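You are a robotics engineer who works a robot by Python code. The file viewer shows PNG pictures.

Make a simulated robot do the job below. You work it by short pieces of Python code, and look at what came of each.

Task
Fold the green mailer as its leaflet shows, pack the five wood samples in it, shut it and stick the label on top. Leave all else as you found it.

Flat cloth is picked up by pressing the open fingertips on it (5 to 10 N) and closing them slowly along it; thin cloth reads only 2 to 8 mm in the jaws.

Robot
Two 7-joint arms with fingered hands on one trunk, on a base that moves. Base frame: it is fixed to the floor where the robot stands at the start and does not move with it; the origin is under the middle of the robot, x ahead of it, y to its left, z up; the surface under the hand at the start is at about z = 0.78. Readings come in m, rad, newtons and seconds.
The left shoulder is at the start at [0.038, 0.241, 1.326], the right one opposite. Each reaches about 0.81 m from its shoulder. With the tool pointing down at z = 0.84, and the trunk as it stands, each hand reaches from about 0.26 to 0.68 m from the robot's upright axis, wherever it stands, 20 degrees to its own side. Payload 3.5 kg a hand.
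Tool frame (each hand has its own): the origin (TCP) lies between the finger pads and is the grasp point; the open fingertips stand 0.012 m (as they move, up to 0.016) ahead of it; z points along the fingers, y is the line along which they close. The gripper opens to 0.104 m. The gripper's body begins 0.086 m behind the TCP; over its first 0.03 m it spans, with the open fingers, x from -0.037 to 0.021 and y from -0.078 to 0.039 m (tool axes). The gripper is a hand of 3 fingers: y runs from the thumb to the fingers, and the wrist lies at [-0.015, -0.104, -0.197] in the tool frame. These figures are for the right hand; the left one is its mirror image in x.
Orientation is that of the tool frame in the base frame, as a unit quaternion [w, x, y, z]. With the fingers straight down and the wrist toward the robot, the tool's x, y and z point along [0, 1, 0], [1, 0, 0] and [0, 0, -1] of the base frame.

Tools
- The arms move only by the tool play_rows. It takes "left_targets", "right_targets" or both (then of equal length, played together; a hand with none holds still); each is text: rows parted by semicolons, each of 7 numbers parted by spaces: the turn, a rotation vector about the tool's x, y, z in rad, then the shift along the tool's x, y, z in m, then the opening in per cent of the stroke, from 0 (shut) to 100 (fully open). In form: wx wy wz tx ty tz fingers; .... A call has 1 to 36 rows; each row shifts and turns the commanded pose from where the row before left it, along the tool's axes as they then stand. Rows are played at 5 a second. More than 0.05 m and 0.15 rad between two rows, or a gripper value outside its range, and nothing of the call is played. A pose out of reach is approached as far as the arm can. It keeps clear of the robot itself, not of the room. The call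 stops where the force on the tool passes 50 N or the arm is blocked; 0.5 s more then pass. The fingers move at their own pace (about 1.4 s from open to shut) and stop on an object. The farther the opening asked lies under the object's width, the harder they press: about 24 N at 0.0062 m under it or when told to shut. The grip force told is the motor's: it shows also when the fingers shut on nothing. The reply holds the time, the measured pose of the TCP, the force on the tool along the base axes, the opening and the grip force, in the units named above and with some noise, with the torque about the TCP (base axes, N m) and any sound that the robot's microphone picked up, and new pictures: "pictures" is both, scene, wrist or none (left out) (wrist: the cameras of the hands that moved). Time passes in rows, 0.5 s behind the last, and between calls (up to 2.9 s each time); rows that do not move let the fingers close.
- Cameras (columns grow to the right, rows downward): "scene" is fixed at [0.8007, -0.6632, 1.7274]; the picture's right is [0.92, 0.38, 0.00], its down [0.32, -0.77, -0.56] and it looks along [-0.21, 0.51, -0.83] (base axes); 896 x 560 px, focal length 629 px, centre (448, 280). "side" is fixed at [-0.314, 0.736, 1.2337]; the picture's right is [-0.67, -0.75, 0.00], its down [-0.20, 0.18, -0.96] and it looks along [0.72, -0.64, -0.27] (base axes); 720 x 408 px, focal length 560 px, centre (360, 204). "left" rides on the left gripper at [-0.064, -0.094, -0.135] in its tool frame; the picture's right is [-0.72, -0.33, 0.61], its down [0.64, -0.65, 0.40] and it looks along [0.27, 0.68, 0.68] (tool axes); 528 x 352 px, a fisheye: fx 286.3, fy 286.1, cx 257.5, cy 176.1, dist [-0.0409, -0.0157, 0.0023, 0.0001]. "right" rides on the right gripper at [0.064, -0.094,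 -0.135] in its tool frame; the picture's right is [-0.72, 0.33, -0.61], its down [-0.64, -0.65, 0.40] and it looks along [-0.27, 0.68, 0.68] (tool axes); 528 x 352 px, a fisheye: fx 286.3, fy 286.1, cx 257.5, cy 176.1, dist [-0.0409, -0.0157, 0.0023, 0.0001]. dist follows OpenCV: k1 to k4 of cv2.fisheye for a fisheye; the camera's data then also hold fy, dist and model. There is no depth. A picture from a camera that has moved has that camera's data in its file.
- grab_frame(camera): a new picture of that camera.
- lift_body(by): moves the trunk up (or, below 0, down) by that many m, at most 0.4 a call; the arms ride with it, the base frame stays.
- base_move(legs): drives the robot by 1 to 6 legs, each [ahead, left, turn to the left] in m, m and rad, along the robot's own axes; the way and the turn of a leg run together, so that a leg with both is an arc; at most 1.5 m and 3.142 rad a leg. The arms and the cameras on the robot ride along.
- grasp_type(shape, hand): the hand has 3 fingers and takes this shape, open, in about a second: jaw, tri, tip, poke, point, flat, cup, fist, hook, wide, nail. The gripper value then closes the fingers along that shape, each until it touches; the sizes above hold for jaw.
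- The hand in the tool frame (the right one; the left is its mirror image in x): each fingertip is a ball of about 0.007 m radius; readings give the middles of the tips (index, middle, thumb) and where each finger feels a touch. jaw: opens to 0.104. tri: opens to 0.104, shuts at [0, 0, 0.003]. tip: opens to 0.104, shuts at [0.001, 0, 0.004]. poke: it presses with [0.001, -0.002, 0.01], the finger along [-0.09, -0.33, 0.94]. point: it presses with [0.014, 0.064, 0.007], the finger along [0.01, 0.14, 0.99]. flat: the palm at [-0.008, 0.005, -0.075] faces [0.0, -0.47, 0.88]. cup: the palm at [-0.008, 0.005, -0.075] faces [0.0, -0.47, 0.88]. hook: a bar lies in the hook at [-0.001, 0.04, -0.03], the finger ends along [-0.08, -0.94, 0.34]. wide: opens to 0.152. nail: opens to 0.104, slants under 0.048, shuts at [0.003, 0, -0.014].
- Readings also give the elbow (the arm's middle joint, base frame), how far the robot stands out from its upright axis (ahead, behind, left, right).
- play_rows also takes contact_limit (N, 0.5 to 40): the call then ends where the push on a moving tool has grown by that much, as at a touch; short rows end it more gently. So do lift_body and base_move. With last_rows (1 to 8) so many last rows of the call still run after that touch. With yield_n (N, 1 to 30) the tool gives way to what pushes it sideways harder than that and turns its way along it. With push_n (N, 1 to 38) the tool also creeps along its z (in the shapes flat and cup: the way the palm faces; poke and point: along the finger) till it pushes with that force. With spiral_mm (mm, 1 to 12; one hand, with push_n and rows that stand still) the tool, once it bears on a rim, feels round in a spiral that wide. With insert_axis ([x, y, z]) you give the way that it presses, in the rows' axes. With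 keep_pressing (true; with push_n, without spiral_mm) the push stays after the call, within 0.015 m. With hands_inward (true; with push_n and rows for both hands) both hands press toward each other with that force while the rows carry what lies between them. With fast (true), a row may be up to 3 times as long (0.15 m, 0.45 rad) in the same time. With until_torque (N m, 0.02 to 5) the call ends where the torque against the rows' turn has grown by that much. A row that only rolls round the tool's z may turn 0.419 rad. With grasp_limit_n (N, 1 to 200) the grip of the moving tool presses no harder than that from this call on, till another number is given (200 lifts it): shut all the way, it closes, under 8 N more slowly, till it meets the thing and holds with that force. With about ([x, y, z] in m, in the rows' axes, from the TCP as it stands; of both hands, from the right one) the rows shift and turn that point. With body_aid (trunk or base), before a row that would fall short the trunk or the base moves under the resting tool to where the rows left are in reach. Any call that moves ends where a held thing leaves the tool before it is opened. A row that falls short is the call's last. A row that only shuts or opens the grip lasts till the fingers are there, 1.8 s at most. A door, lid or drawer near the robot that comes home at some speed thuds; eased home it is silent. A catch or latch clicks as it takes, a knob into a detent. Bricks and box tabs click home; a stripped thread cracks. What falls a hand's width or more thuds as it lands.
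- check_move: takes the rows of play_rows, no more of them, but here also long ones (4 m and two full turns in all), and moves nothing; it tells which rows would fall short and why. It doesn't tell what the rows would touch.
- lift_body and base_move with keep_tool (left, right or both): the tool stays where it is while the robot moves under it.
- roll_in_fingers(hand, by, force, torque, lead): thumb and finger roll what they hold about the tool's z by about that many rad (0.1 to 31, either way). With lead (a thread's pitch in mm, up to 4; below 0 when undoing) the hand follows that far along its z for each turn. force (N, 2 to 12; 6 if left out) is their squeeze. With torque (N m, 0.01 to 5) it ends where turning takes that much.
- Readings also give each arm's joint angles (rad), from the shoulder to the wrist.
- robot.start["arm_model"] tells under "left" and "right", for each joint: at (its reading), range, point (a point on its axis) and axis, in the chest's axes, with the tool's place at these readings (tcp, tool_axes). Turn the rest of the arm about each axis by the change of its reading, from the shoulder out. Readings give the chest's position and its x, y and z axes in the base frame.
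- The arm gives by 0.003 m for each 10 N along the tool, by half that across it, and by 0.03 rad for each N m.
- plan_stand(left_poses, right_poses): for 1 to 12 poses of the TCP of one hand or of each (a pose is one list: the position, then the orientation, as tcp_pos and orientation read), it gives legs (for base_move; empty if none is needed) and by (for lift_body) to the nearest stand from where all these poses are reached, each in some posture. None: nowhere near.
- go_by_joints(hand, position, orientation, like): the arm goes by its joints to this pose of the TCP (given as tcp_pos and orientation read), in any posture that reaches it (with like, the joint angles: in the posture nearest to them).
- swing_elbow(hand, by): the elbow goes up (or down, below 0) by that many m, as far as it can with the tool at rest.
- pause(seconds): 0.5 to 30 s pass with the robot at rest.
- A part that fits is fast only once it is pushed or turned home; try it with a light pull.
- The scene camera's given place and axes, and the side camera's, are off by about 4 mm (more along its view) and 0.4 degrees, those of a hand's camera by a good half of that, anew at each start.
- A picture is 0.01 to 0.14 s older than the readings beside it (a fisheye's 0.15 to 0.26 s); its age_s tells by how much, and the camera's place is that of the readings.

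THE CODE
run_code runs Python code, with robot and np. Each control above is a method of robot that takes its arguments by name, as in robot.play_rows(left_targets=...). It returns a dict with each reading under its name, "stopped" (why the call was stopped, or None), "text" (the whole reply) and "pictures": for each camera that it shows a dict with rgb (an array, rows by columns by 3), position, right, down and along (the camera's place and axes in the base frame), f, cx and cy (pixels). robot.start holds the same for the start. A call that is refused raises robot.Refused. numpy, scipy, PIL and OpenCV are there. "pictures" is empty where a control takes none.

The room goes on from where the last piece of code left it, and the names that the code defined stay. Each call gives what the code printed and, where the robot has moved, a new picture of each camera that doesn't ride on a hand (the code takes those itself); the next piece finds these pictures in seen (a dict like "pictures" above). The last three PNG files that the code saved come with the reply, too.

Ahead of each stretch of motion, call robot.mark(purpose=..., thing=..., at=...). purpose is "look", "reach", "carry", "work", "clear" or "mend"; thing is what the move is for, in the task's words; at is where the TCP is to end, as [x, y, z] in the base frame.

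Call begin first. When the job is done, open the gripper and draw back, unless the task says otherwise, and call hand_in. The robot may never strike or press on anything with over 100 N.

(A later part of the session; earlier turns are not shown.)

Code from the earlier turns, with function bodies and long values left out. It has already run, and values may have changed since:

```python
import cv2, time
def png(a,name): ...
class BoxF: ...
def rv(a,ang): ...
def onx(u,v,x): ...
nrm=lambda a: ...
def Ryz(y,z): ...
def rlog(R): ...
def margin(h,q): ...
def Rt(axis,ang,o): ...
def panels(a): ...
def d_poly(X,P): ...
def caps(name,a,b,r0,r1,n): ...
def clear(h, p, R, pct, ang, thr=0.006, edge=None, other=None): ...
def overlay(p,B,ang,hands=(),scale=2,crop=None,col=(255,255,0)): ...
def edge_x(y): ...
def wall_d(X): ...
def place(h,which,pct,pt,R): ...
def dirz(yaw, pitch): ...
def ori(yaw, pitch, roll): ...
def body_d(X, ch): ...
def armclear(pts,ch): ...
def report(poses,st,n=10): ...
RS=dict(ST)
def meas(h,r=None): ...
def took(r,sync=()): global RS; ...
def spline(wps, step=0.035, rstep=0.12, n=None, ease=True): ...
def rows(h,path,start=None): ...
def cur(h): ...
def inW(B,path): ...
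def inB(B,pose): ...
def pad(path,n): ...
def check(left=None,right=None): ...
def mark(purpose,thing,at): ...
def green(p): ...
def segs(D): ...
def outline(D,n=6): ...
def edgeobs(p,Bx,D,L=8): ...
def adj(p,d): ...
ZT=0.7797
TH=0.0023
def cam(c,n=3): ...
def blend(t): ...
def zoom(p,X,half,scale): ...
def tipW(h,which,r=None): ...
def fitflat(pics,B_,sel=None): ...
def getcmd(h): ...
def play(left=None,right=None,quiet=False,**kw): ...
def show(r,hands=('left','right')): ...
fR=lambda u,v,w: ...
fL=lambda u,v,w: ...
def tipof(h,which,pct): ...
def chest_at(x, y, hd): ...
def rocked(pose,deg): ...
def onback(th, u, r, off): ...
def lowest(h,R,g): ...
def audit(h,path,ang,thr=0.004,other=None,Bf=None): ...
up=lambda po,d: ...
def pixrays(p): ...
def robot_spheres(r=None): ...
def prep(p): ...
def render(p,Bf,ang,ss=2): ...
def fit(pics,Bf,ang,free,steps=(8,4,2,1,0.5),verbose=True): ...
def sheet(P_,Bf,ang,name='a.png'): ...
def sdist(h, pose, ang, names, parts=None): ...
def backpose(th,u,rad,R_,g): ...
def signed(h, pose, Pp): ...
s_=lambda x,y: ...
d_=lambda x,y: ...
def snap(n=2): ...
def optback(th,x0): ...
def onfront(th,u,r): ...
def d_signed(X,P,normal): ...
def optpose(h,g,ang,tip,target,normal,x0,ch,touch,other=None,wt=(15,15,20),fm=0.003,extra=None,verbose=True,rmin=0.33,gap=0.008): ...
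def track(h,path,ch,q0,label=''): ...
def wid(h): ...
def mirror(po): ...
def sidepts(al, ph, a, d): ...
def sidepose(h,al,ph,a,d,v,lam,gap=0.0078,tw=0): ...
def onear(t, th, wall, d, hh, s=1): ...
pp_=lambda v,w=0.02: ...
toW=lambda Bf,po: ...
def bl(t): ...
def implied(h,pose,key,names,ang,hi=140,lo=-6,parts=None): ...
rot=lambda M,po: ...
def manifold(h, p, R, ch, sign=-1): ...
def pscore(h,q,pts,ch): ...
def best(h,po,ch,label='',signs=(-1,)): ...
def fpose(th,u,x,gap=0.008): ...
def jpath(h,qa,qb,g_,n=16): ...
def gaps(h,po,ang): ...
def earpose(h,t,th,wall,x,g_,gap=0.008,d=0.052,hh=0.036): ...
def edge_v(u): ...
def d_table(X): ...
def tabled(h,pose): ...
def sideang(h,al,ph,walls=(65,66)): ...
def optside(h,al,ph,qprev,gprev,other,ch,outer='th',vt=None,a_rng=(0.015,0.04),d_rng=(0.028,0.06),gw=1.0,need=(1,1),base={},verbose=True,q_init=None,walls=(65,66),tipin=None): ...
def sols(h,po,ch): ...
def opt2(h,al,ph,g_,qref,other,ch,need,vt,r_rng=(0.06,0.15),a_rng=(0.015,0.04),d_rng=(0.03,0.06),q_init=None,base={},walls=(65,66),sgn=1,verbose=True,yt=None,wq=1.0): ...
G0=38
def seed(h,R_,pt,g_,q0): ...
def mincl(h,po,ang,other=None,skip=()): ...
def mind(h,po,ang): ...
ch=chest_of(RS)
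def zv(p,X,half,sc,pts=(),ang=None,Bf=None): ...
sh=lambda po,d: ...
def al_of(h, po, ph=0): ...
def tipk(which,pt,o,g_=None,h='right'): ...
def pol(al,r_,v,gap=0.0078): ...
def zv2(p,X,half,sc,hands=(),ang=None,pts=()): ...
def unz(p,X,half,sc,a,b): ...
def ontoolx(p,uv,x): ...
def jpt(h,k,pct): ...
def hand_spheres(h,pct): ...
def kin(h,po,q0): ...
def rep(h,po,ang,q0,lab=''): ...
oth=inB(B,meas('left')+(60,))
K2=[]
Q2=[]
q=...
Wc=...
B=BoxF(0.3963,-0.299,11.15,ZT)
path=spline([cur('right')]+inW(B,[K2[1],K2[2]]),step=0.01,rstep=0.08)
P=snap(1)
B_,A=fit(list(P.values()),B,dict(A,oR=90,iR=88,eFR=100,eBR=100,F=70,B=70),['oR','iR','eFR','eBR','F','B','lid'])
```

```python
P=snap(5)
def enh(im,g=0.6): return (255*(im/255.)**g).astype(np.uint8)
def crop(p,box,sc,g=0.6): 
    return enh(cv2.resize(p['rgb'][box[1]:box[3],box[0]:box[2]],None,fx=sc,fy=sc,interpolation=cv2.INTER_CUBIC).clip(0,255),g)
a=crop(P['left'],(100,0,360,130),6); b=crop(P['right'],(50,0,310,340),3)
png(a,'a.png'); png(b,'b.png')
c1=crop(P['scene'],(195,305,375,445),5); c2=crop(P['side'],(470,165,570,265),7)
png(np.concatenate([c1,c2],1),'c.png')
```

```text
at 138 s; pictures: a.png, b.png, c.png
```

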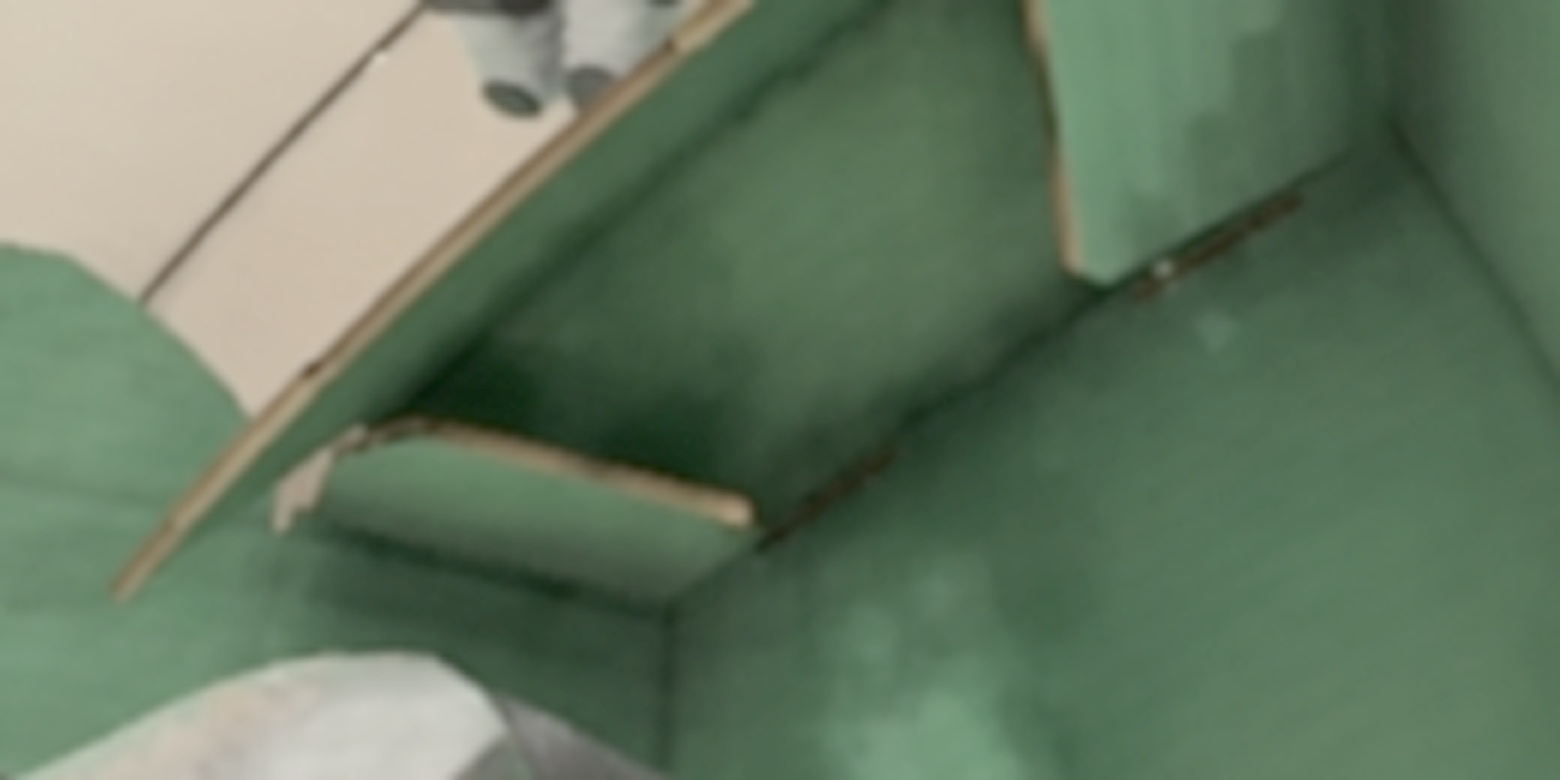

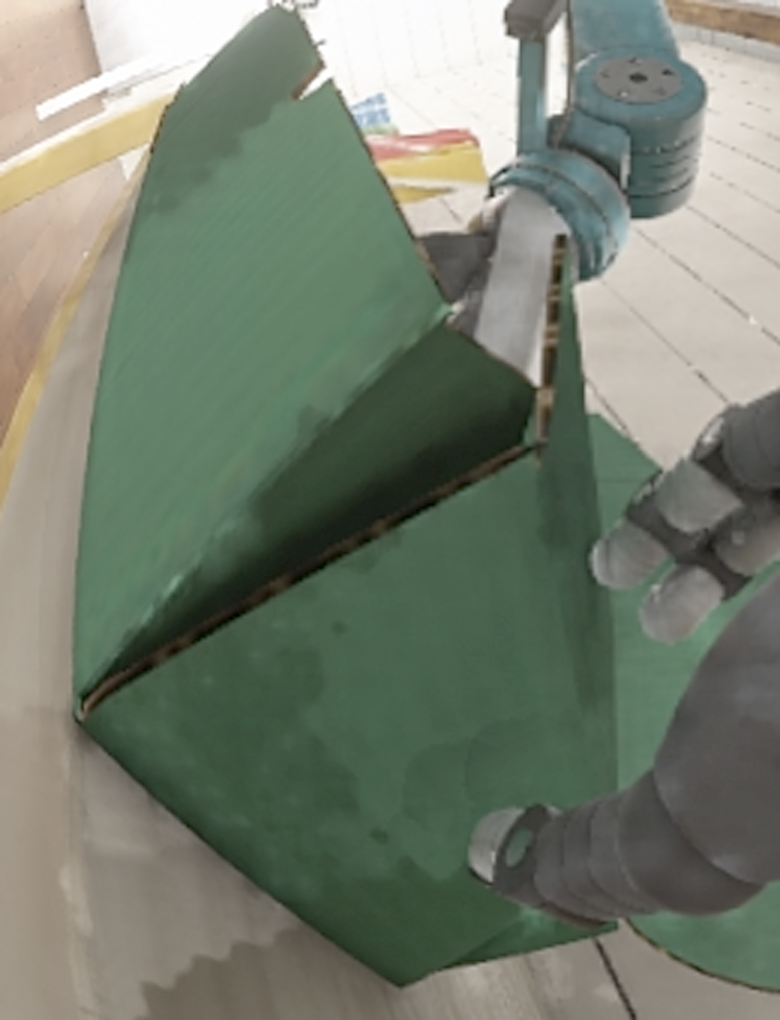

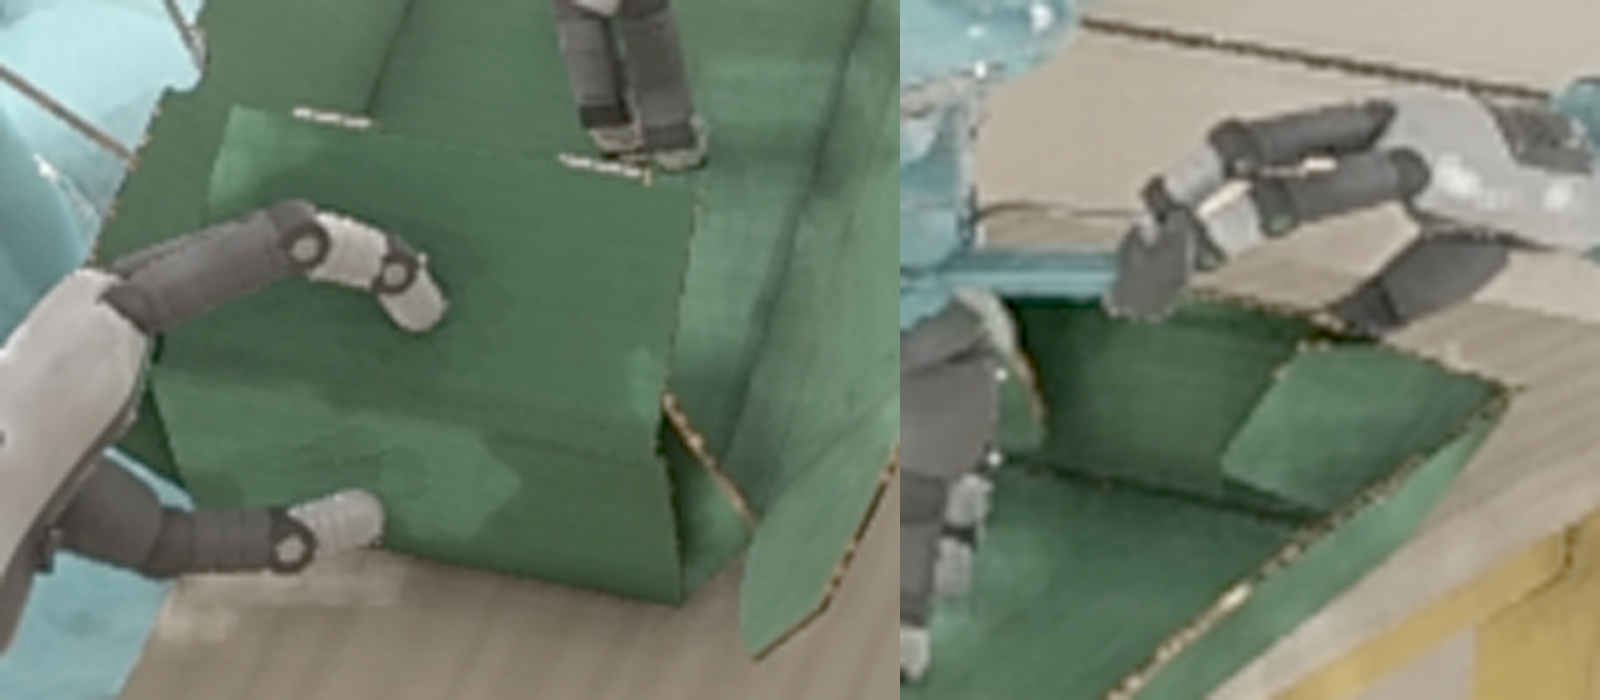

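```python
B_,A=fit(list(P.values()),B,dict(A,oR=102,iR=70,eFR=130,eBR=130,F=62,B=63,lid=1),['oR','iR','eFR','eBR','F','B','lid'],steps=(4,2,1,0.5)); sheet(P,B,A)
print([B.B(tipW('right',k)).round(4) for k in('idx','mid','th')], inB(B,cur('right'))[1].round(2))
def twotip(h,th,fi,lam,g_=None):
    # thumb tip at th, the fingers' middle toward fi; lam: 0 = steepest z, >0 = the hand comes from its own side
    g_=G0 if g_ is None else g_; th=np.array(th,float); y=nrm(np.array(fi)-th); z0=nrm(np.array([0,0,-1.])+y*y[2]); s=np.cross(y,z0)
    R_=Ryz(y,z0*np.cos(np.radians(lam))+s*np.sin(np.radians(lam)))
    d=nrm(tipof('right','fing',g_)-tipof('right','th',g_)); R_=R_@rv(nrm(np.cross(d,[0,1,0])),np.arccos(d[1]))
    po=(th-R_@tipof('right','th',g_),R_,g_); return po if h=='right' else mirror(po)
q=np.array(RS['right_joint angles'])
for nm,th,fi,ang in [('round',(0.132,-0.119,0.07),(0.106,-0.067,0.113),dict(F=62,B=63,oR=85,iR=55,eFR=88,eBR=88)),('RA',(0.11,-0.0917,0.06),(0.08,-0.046,0.104),dict(F=86,B=63,oR=88,iR=77,eFR=90,eBR=108)),('RB',(0.117,-0.093,0.052),(0.073,-0.046,0.081),dict(F=84,B=84,oR=86,iR=105,eFR=90,eBR=90))]:
    for lam in (-10,10,25,40,55):
        po=twotip('right',th,fi,lam); rep('right',po,ang,np.array([0.1,0.5,-0.2,1.8,-1.4,0.8,1.9]),'%s %d z %s'%(nm,lam,po[1][:,2].round(2)))
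```

```text
fit [ 0.3963 -0.299 ] 11.15 shift mm 0.0 0.0 {'B': 63, 'wR': 6, 'F': 62.5, 'eFR': 132, 'eBR': 131.5, 'oR': 93.5, 'iR': 75.5, 'lid': 1.5} cost 4724
[array([ 0.071 , -0.0063,  0.0973]), array([0.0812, 0.0056, 0.1054]), array([ 0.13  , -0.01  ,  0.0519])] [[-0.53 -0.74 -0.4 ]
 [-0.68  0.1   0.73]
 [-0.5   0.66 -0.56]]
round -10 z [-0.11  0.61 -0.79] [ 0.118 -0.095  0.094] [-0.45  0.27  0.06  2.29 -2.27  0.51  2.35] e 0.000 wall 0.28/0.32 body 0.09 | idx3-iR -5 th3-F 4 th3-eFR 5
round 10 z [-0.42  0.45 -0.79] [ 0.119 -0.095  0.095] [-0.34  0.51  0.1   2.13 -1.67  0.63  2.24] e 0.000 wall 0.22/0.26 body 0.16 | idx3-iR -4 th3-F 4 th3-eFR 5
round 25 z [-0.62  0.3  -0.72] [ 0.12  -0.094  0.095] [-0.2   0.45  0.17  1.94 -1.42  0.95  2.17] e 0.000 wall 0.23/0.23 body 0.17 | idx3-iR -3 th3-F 4 th3-eFR 5
round 40 z [-0.78  0.13 -0.61] [ 0.121 -0.094  0.095] [-0.05  0.46  0.14  1.7  -1.23  1.19  2.16] e 0.000 wall 0.23/0.20 body 0.17 | mid3-iR -2 th3-F 4 th3-eFR 5
round 55 z [-0.89 -0.06 -0.46] [ 0.121 -0.093  0.095] [ 0.11  0.5   0.02  1.41 -1.03  1.37  2.13] e 0.000 wall 0.22/0.19 body 0.18 | mid3-iR -4 th3-F 4 th3-eFR 5
RA -10 z [-0.2   0.62 -0.76] [ 0.094 -0.07   0.086] [-0.33  0.29  0.    2.17 -2.06  0.53  2.15] e 0.000 wall 0.28/0.32 body 0.10 | idx3-iR -2 th3-F 0 th3-eFR 5
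RA 10 z [-0.49  0.43 -0.76] [ 0.095 -0.07   0.086] [-0.19  0.46  0.03  1.99 -1.57  0.74  2.09] e 0.000 wall 0.23/0.27 body 0.15 | th3-F 0 idx3-iR 1 th3-eFR 5
RA 25 z [-0.67  0.25 -0.7 ] [ 0.096 -0.069  0.086] [-0.05  0.47  0.03  1.78 -1.34  0.99  2.06] e 0.000 wall 0.23/0.24 body 0.17 | mid3-iR -0 th3-F 0 th3-eFR 5
RA 40 z [-0.8   0.05 -0.59] [ 0.096 -0.069  0.086] [ 0.12  0.52 -0.08  1.52 -1.11  1.18  2.03] e 0.000 wall 0.22/0.22 body 0.18 | mid3-iR -2 th3-F 0 th3-eFR 4
RA 55 z [-0.89 -0.14 -0.44] [ 0.097 -0.068  0.086] [ 0.31  0.49 -0.16  1.2  -0.99  1.44  2.02] e 0.000 wall 0.23/0.21 body 0.17 | mid3-iR -3 th3-F 0 th3-eFR 2
RB -10 z [-0.15  0.42 -0.89] [ 0.093 -0.071  0.07 ] [-0.16  0.48 -0.1   2.17 -2.24  0.78  2.44] e 0.000 wall 0.23/0.32 body 0.13 | mid3-iR 0 th3-F 0 th3-eFR 1
RB 10 z [-0.41  0.18 -0.89] [ 0.094 -0.07   0.07 ] [ 0.    0.48 -0.02  1.95 -1.81  1.06  2.34] e 0.000 wall 0.23/0.27 body 0.16 | mid3-iR -2 th3-F 0 th3-eFR 1
RB 25 z [-0.57 -0.01 -0.82] [ 0.095 -0.069  0.071] [ 0.14  0.53 -0.08  1.72 -1.54  1.19  2.3 ] e 0.000 wall 0.22/0.25 body 0.18 | mid3-iR -3 th3-F 0 th3-eFR 1
RB 40 z [-0.69 -0.2  -0.7 ] [ 0.096 -0.069  0.07 ] [ 0.29  0.49 -0.11  1.43 -1.38  1.4   2.27] e 0.000 wall 0.23/0.23 body 0.17 | mid3-iR -4 th3-F 0 th3-eFR 1
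RB 55 z [-0.76 -0.38 -0.52] [ 0.096 -0.068  0.07 ] [ 0.5   0.55 -0.4   1.08 -1.06  1.49  2.19] e 0.000 wall 0.22/0.22 body 0.19 | mid3-iR -5 th3-eFR -0 th3-F -0
at 138 s; pictures: a.png
```

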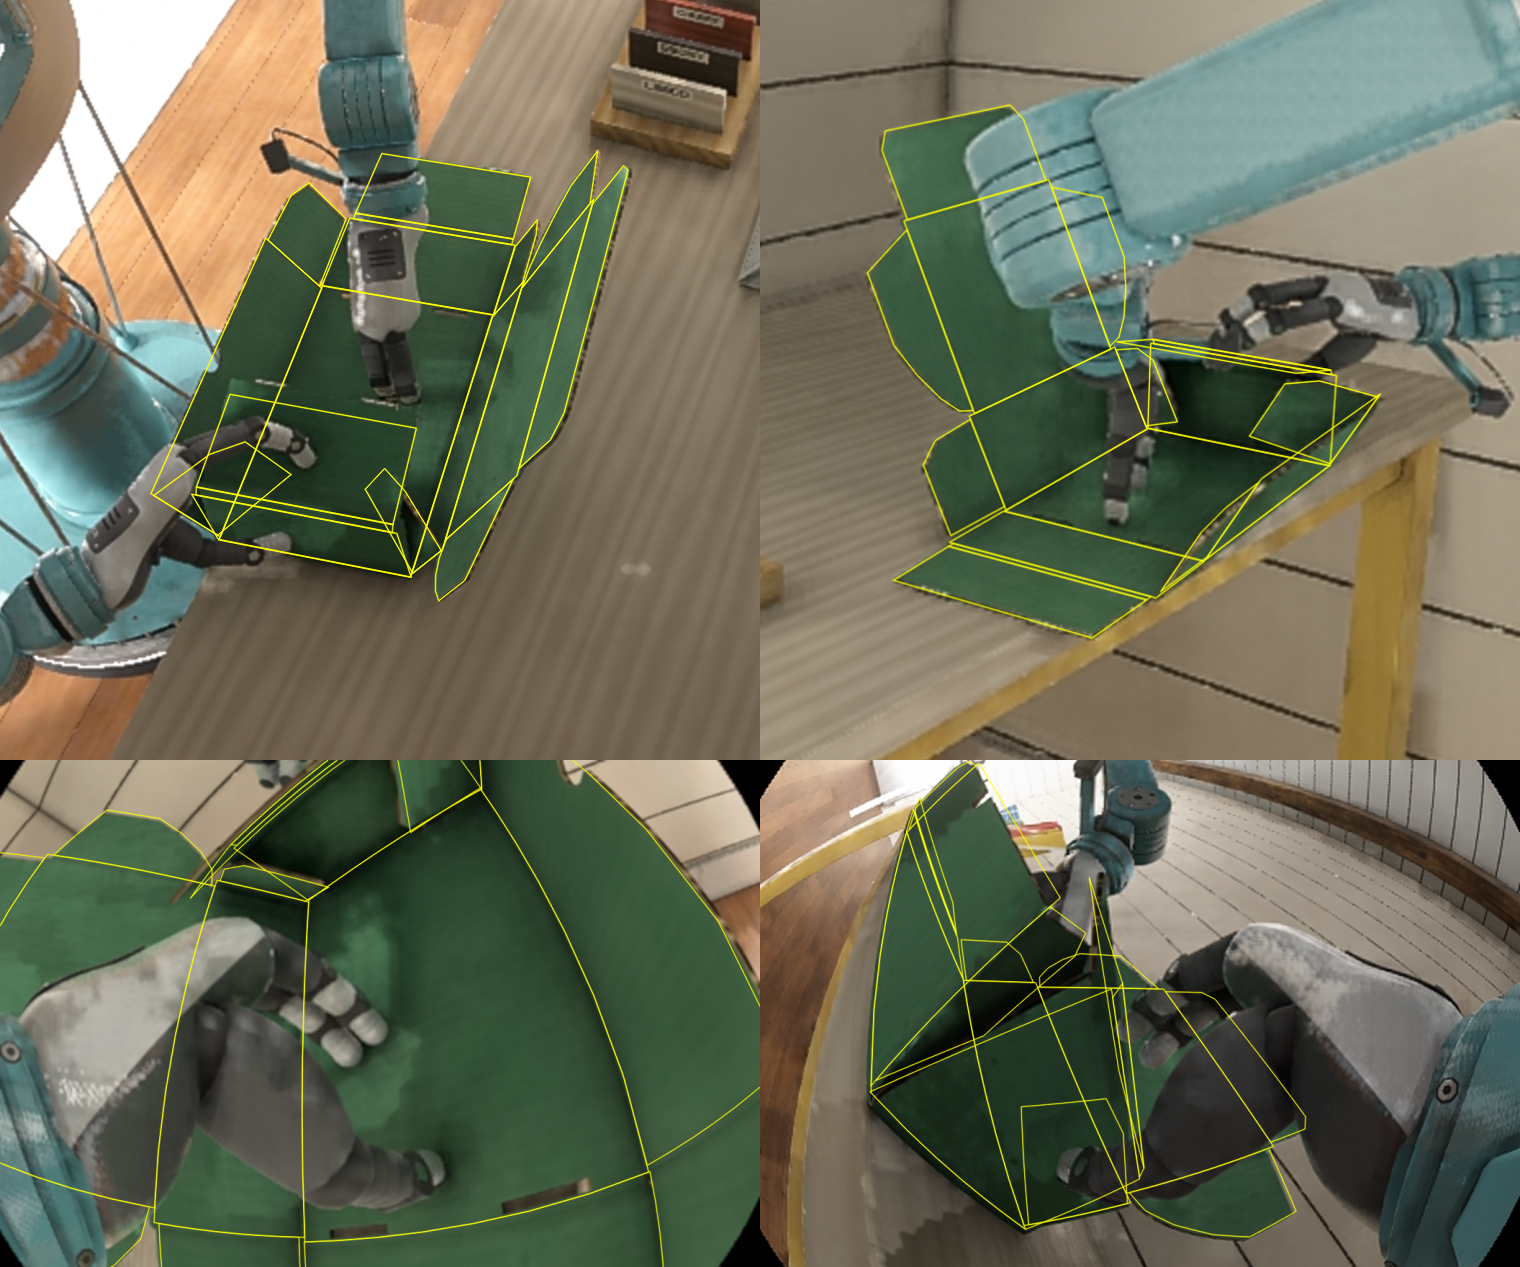

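```python
W1=[twotip('right',(0.137,-0.05,0.06),(0.092,-0.027,0.112),-25),
    twotip('right',(0.139,-0.10,0.068),(0.098,-0.058,0.112),2),
    twotip('right',(0.128,-0.123,0.069),(0.096,-0.066,0.109),16),
    twotip('right',(0.111,-0.121,0.062),(0.092,-0.066,0.108),22),
    twotip('right',(0.111,-0.0925,0.057),(0.081,-0.051,0.105),22)]
path=spline([cur('right')]+inW(B,W1),step=0.012,rstep=0.1); print(len(path))
for po in path:
    b=inB(B,po); T_=[(b[0]+b[1]@tipof('right',k,G0)).round(3) for k in('th','idx','mid')]
    N,C,r=hand_spheres('right',G0); X=b[0]+C@b[1].T; Pn=panels(dict(F=63,eFR=82))
    print(*T_,'F %.0f eFR %.0f'%tuple((d_poly(X,Pn[k])-r-TH/2).min()*1e3 for k in('F','eFR')))
track('right',path,ch,RS['right_joint angles']); check(right=path)
```

```text
18
[ 0.133 -0.018  0.051] [ 0.077 -0.013  0.097] [ 0.085 -0.     0.104] F 44 eFR -5
[ 0.134 -0.026  0.054] [ 0.079 -0.018  0.101] [ 0.089 -0.005  0.108] F 42 eFR -4
[ 0.136 -0.034  0.057] [ 0.082 -0.023  0.104] [ 0.092 -0.011  0.111] F 39 eFR -2
[ 0.137 -0.043  0.059] [ 0.085 -0.029  0.108] [ 0.095 -0.016  0.114] F 36 eFR -0
[ 0.137 -0.054  0.061] [ 0.087 -0.036  0.11 ] [ 0.098 -0.023  0.115] F 33 eFR 2
[ 0.139 -0.066  0.063] [ 0.09  -0.043  0.111] [ 0.1   -0.03   0.115] F 28 eFR 4
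[ 0.14  -0.079  0.065] [ 0.092 -0.052  0.112] [ 0.103 -0.039  0.114] F 23 eFR 7
[ 0.14  -0.092  0.067] [ 0.093 -0.06   0.112] [ 0.104 -0.047  0.113] F 18 eFR 9
[ 0.138 -0.103  0.068] [ 0.093 -0.067  0.112] [ 0.104 -0.054  0.111] F 11 eFR 8
[ 0.133 -0.115  0.069] [ 0.092 -0.072  0.111] [ 0.104 -0.06   0.108] F 5 eFR 5
[ 0.129 -0.122  0.069] [ 0.092 -0.075  0.109] [ 0.104 -0.063  0.105] F 4 eFR 5
[ 0.122 -0.123  0.066] [ 0.09  -0.074  0.11 ] [ 0.103 -0.063  0.105] F 1 eFR 2
[ 0.113 -0.121  0.063] [ 0.086 -0.072  0.11 ] [ 0.099 -0.062  0.105] F 2 eFR 4
[ 0.11  -0.119  0.061] [ 0.083 -0.072  0.109] [ 0.095 -0.061  0.104] F 0 eFR 5
[ 0.109 -0.114  0.06 ] [ 0.08  -0.07   0.109] [ 0.091 -0.058  0.104] F -4 eFR 2
[ 0.109 -0.107  0.059] [ 0.077 -0.066  0.109] [ 0.088 -0.053  0.104] F -8 eFR -4
[ 0.11  -0.1    0.058] [ 0.076 -0.061  0.109] [ 0.086 -0.048  0.104] F -8 eFR -8
[ 0.111 -0.092  0.057] [ 0.075 -0.056  0.109] [ 0.085 -0.043  0.104] F -2 eFR -8
 err 0.000 margin 0.44 wall 0.19 body 0.12 elbow z 0.93 q [-0.06  0.35  0.13  1.75 -1.36  1.11  1.94]
every row is in reach
right fingertips at the last pose, as now bent (base frame): [[0.358, -0.383, 0.891], [0.372, -0.391, 0.885], [0.327, -0.426, 0.837]]
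at 138 s; pictures: scene, side
```

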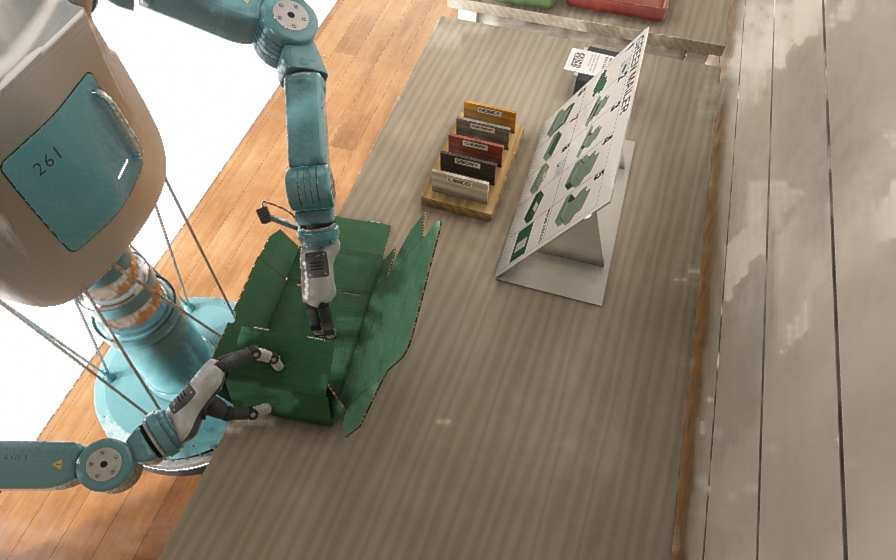

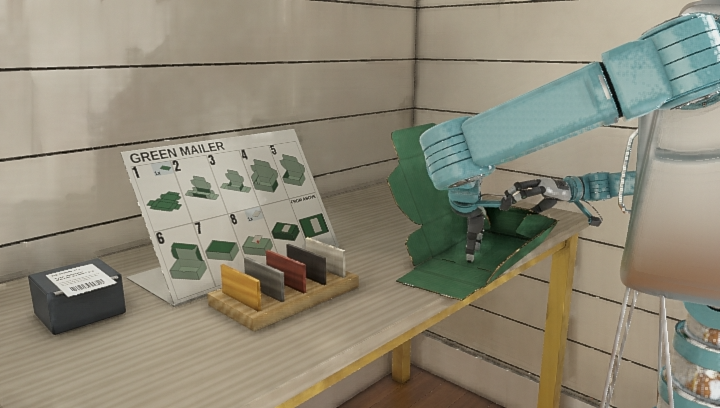

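```python
W1=[twotip('right',(0.137,-0.05,0.062),(0.092,-0.027,0.114),-25),
    twotip('right',(0.140,-0.10,0.071),(0.098,-0.058,0.115),2),
    twotip('right',(0.129,-0.124,0.072),(0.096,-0.067,0.113),14),
    twotip('right',(0.110,-0.124,0.064),(0.091,-0.068,0.110),20),
    twotip('right',(0.111,-0.0925,0.058),(0.081,-0.051,0.106),20)]
path=spline([cur('right')]+inW(B,W1),step=0.011,rstep=0.1); print(len(path))
mark('work','green mailer (front wall)',path[-1][0])
r=play(right=path)
P=snap(2); B_,A=fit(list(P.values()),B,dict(A,oR=82,iR=78,eFR=90,eBR=100,F=85,B=63),['oR','iR','eFR','eBR','F','B','lid']); sheet(P,B,A)
```

```text
18
t 142.5 stopped: None
  left p [ 0.3977 -0.233   0.7957] dcmd mm [ 3.9 -1.8 13.6] drot [ 0.    -0.005  0.004] F [3.3, -0.3, 20.9] T [0.41, 0.21, 0.06] w 0.0577 0.7
     q [1.216, 0.375, -1.655, 1.452, 1.124, -0.627, 0.035] elbow [0.2038, 0.0818, 1.0825] wall 0.94
  right p [ 0.3412 -0.4087  0.8664] dcmd mm [-2.3 -0.9  0.7] drot [ 0.005  0.007 -0.005] F [-5.6, -5.0, 1.2] T [0.02, 0.14, -0.1] w 0.0581 0.1
     q [0.063, 0.96, -0.524, 1.799, -0.45, 0.518, 1.382] elbow [0.0443, -0.7417, 1.0316] wall 0.13
  * left_touch : [None, [0.008, 0.0355, 0.0121], [-0.0032, -0.0392, 0.0113]]
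     rel [None, array([-4. , -1.7,  7.9]), array([-4.9, -3.3,  9.1])]
  * right_touch : [[0.0087, 0.0387, 0.0113], None, [-0.0019, -0.0347, 0.0022]]
     rel [array([3.1, 2.6, 7.1]), None, array([-2.3,  3. , -1.4])]
fit [ 0.3963 -0.299 ] 11.15 shift mm 0.0 0.0 {'B': 62, 'wR': 6, 'F': 72, 'eFR': 146, 'eBR': 100, 'oR': 102.0, 'iR': 47.5, 'lid': -1.5} cost 6500
at 143 s; pictures: scene, side, a.png
```

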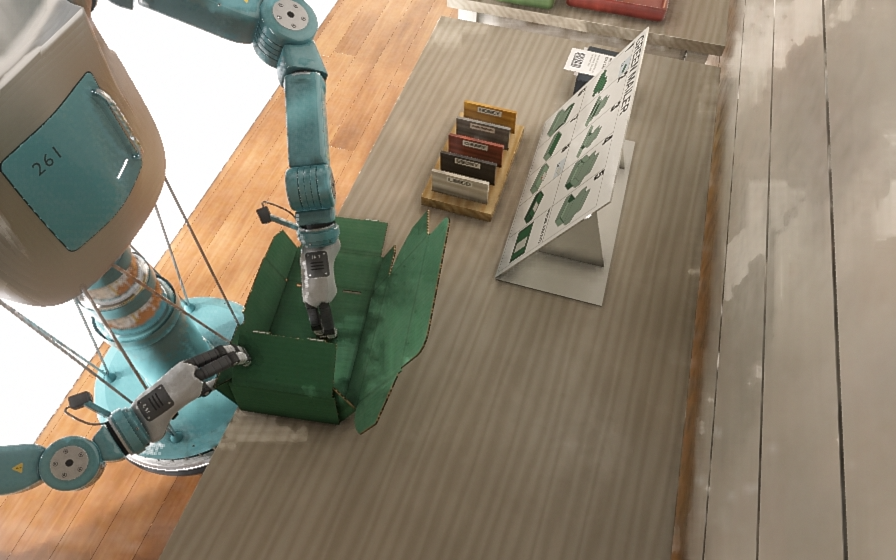

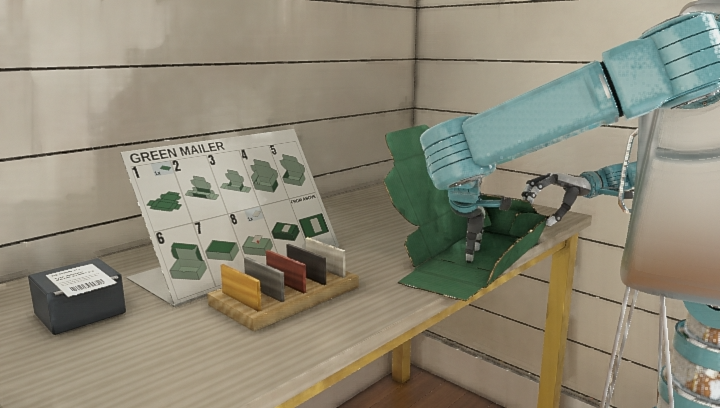

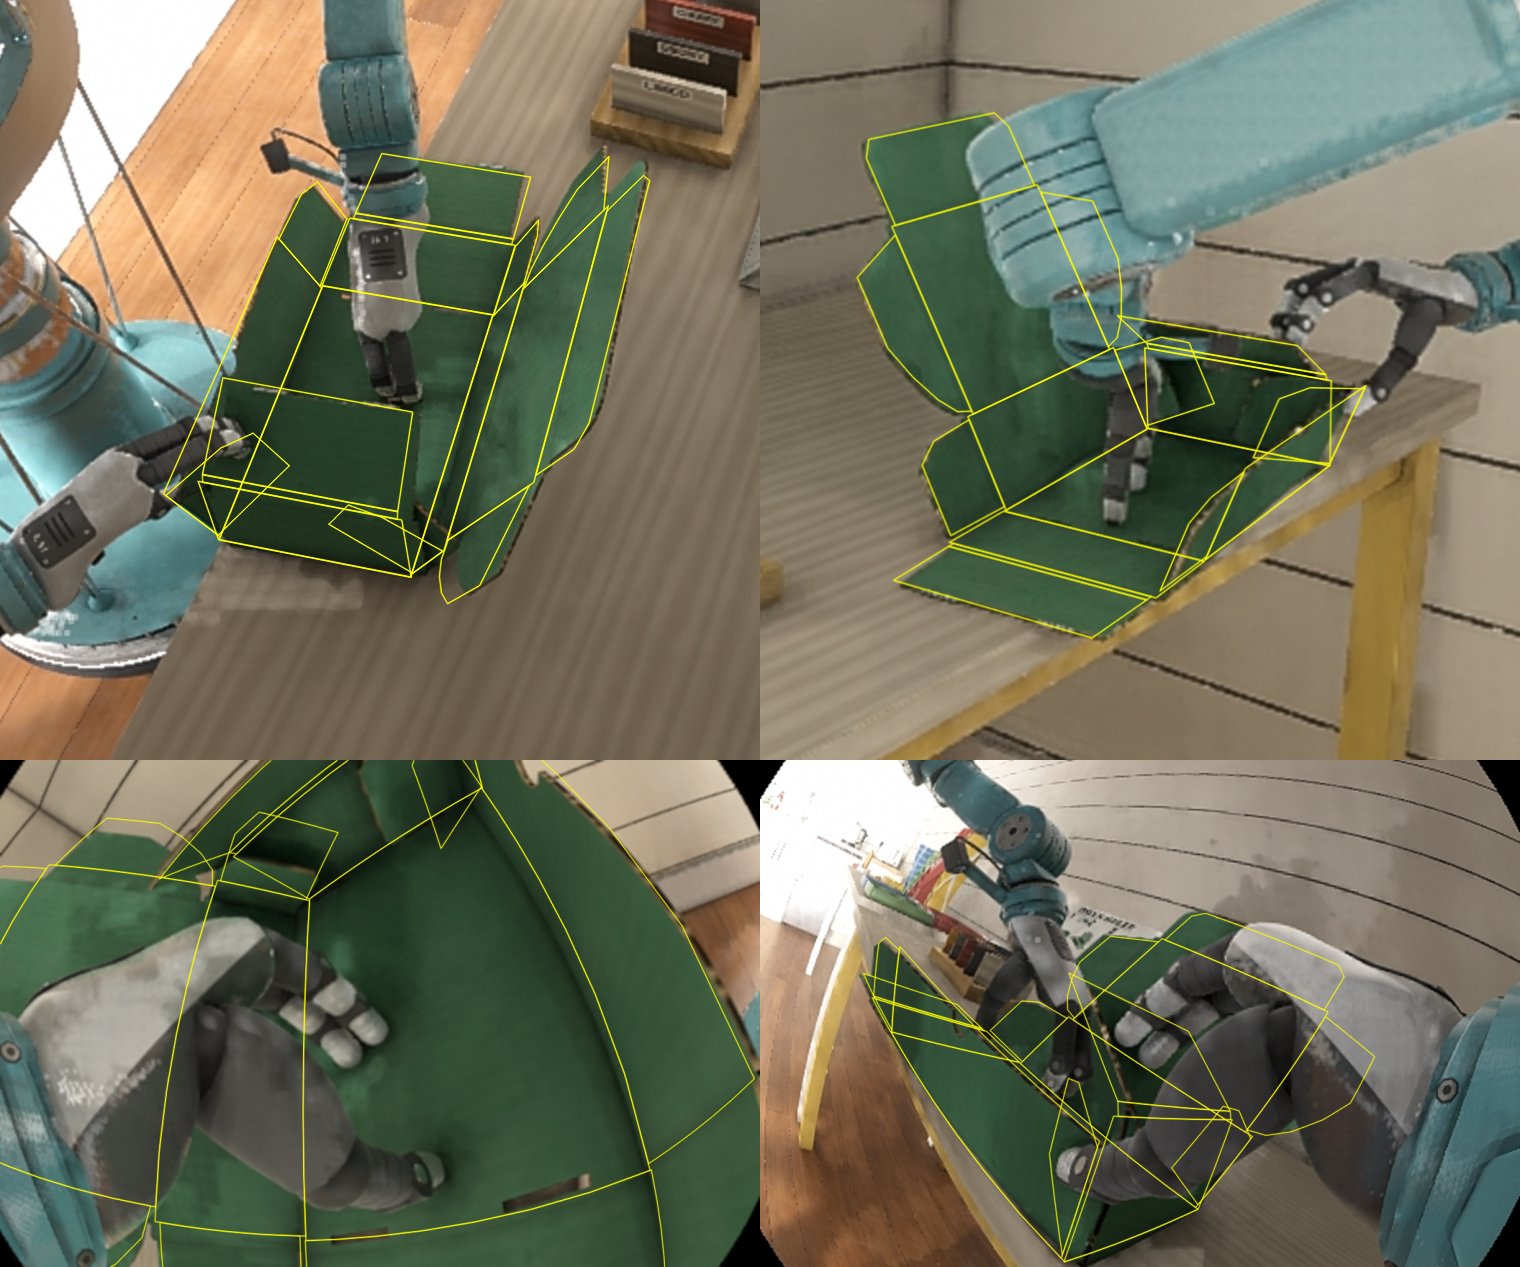

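```python
P=snap(4)
B,A=fit(list(P.values()),B,dict(A,oR=100,iR=52,eFR=110,eBR=125,F=76,B=60,lid=0),['x','y','yaw','oR','iR','eFR','eBR','F','B','lid','rock'][:-1]); sheet(P,B,A)
print([B.B(tipW('right',k)).round(4) for k in('idx','mid','th')],[B.B(tipW('left',k)).round(4) for k in('idx','mid','th')])
a=crop(P['left'],(100,0,360,130),5); b=crop(P['right'],(150,130,366,352),3)
c1=crop(P['scene'],(195,305,375,445),5); c2=crop(P['side'],(470,165,570,265),7)
png(np.concatenate([a,cv2.resize(b,(632,650))],1),'b.png'); png(np.concatenate([c1,c2],1),'c.png')
```

```text
fit [ 0.396  -0.2988] 13.75 shift mm -0.25 -0.25 {'B': 57, 'wR': 6, 'F': 78, 'eFR': 154, 'eBR': 112.5, 'oR': 103.5, 'iR': 45.5, 'lid': 5.5} cost 4502
[array([ 0.0728, -0.0605,  0.1103]), array([ 0.0835, -0.0478,  0.1066]), array([ 0.1064, -0.1008,  0.0582])] [array([-0.0262,  0.0229,  0.0117]), array([-0.0314,  0.0396,  0.0121]), array([-0.0984,  0.0085,  0.0135])]
at 143 s; pictures: a.png, b.png, c.png
```

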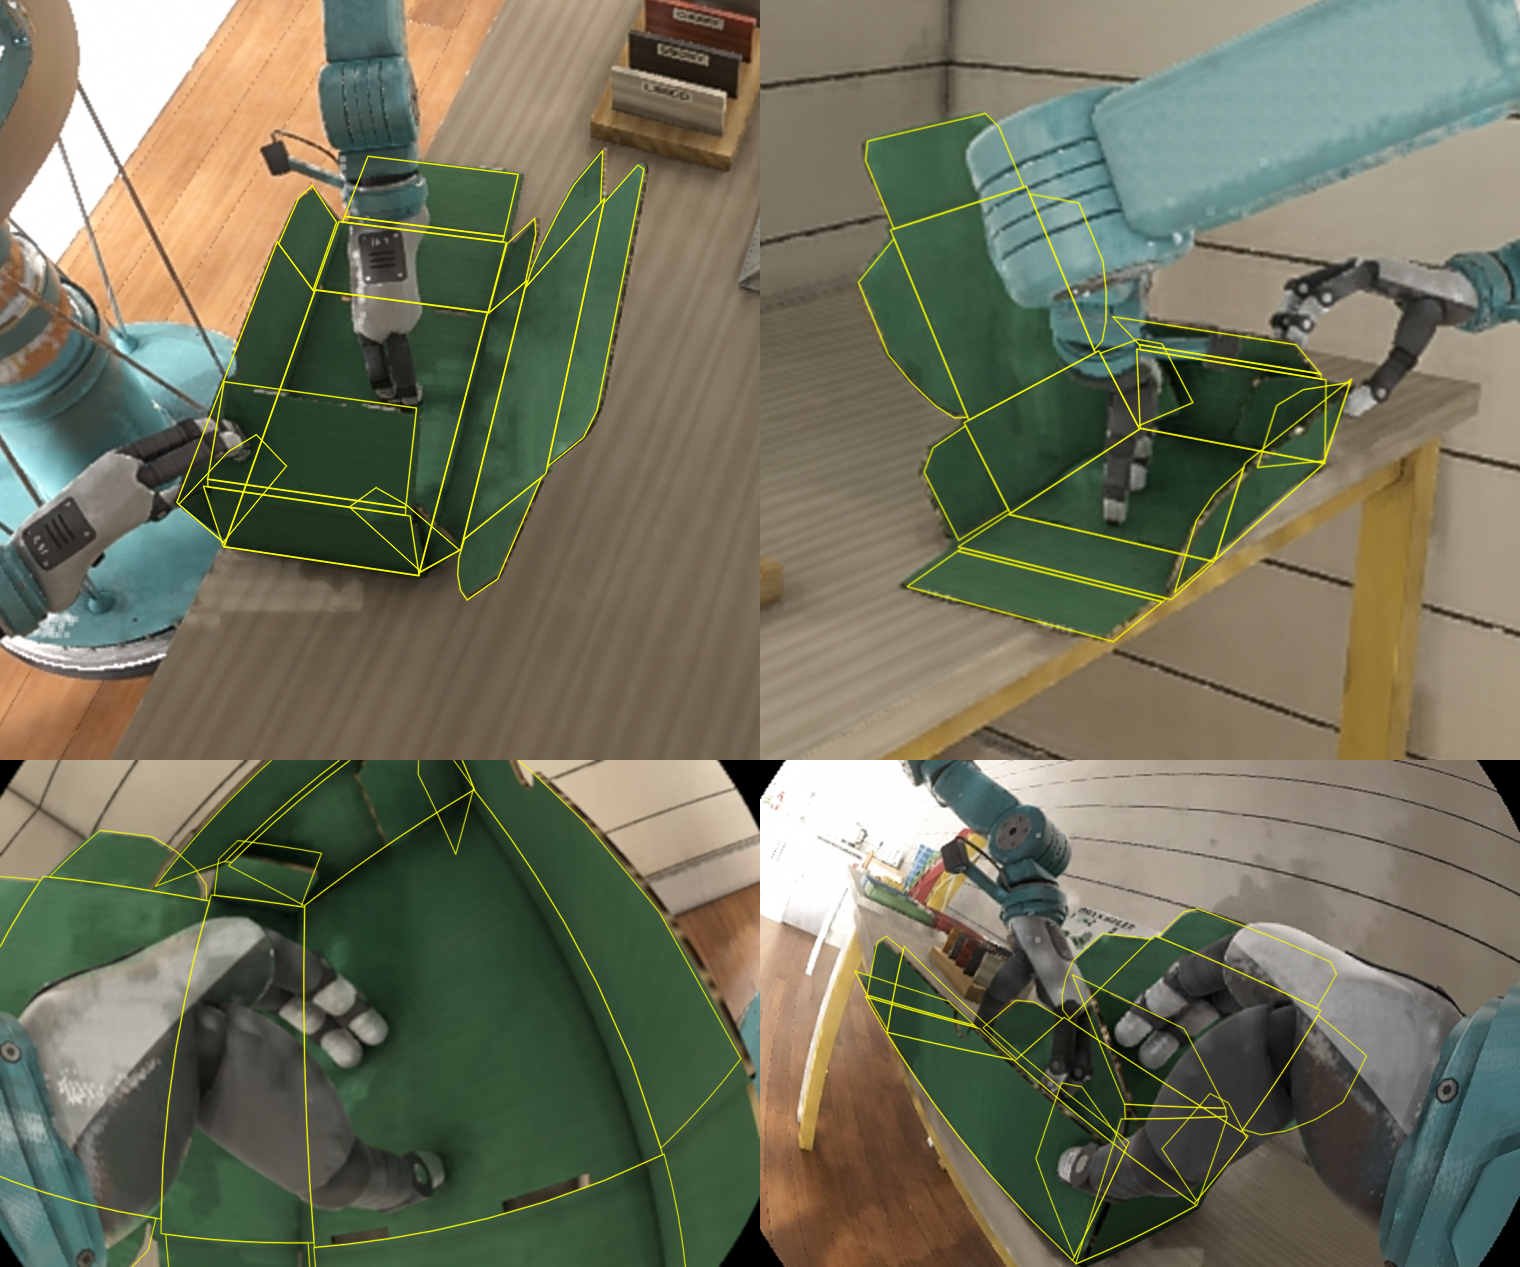

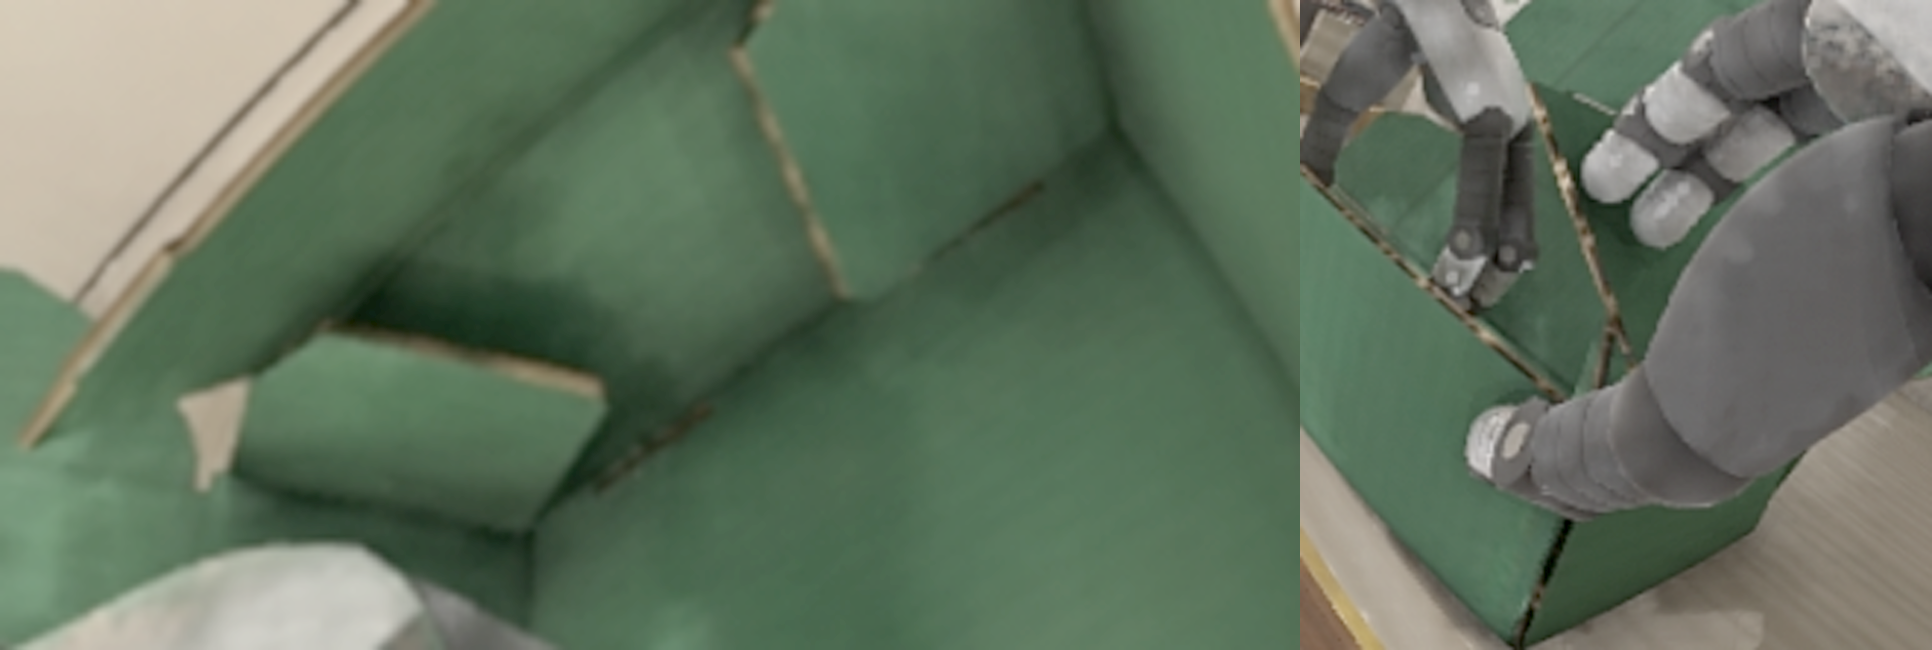

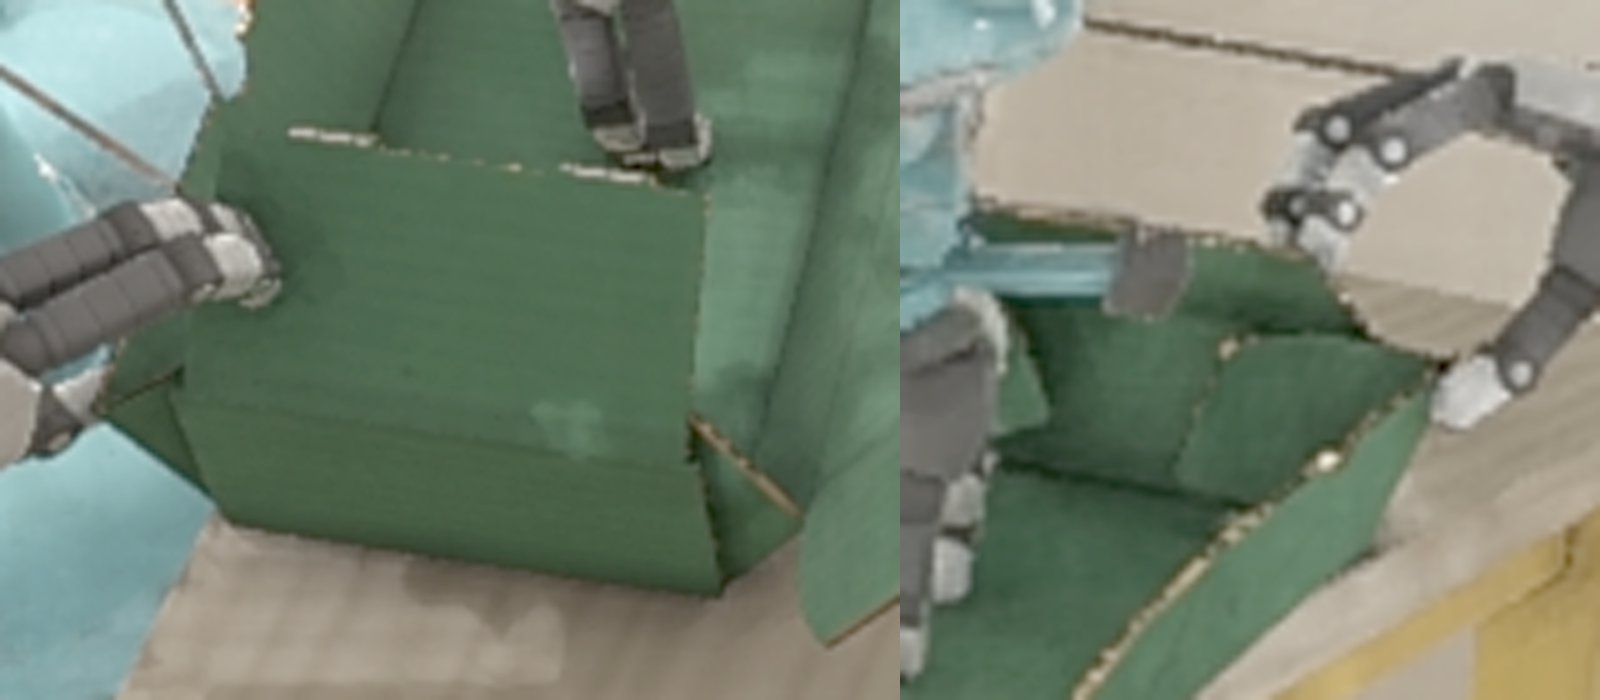

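```python
B0=BoxF(0.4028,-0.2977,14.3,ZT)
B,A=fit(list(P.values()),B0,dict(A,oR=100,iR=50,eFR=112,eBR=120,F=70,B=60,lid=2),['oR','iR','F','B','lid'],steps=(2,1,0.5))
B,A=fit(list(P.values()),B,A,['x','y','yaw','oR','iR','F','B','lid'],steps=(2,1,0.5)); sheet(P,B,A)
print([B.B(tipW('right',k)).round(4) for k in('idx','mid','th')],[B.B(tipW('left',k)).round(4) for k in('idx','mid','th')])
png(enh(overlay(P['left'],B,A,[],3),0.7),'b.png')
```

```text
fit [ 0.4028 -0.2977] 14.3 shift mm 0.0 0.0 {'B': 62.5, 'wR': 6, 'F': 72.5, 'eFR': 112, 'eBR': 120, 'oR': 101.5, 'iR': 48.5, 'lid': 0.0} cost 4392
fit [ 0.4029 -0.2979] 14.1 shift mm 0.25 0.0 {'B': 62.5, 'wR': 6, 'F': 72.5, 'eFR': 112, 'eBR': 120, 'oR': 101.5, 'iR': 48.5, 'lid': 0.0} cost 4336
[array([ 0.0715, -0.0678,  0.1103]), array([ 0.0824, -0.0552,  0.1066]), array([ 0.105 , -0.1083,  0.0582])] [array([-0.0269,  0.0162,  0.0117]), array([-0.032 ,  0.0329,  0.0121]), array([-0.0991,  0.0023,  0.0135])]
at 143 s; pictures: a.png, b.png
```

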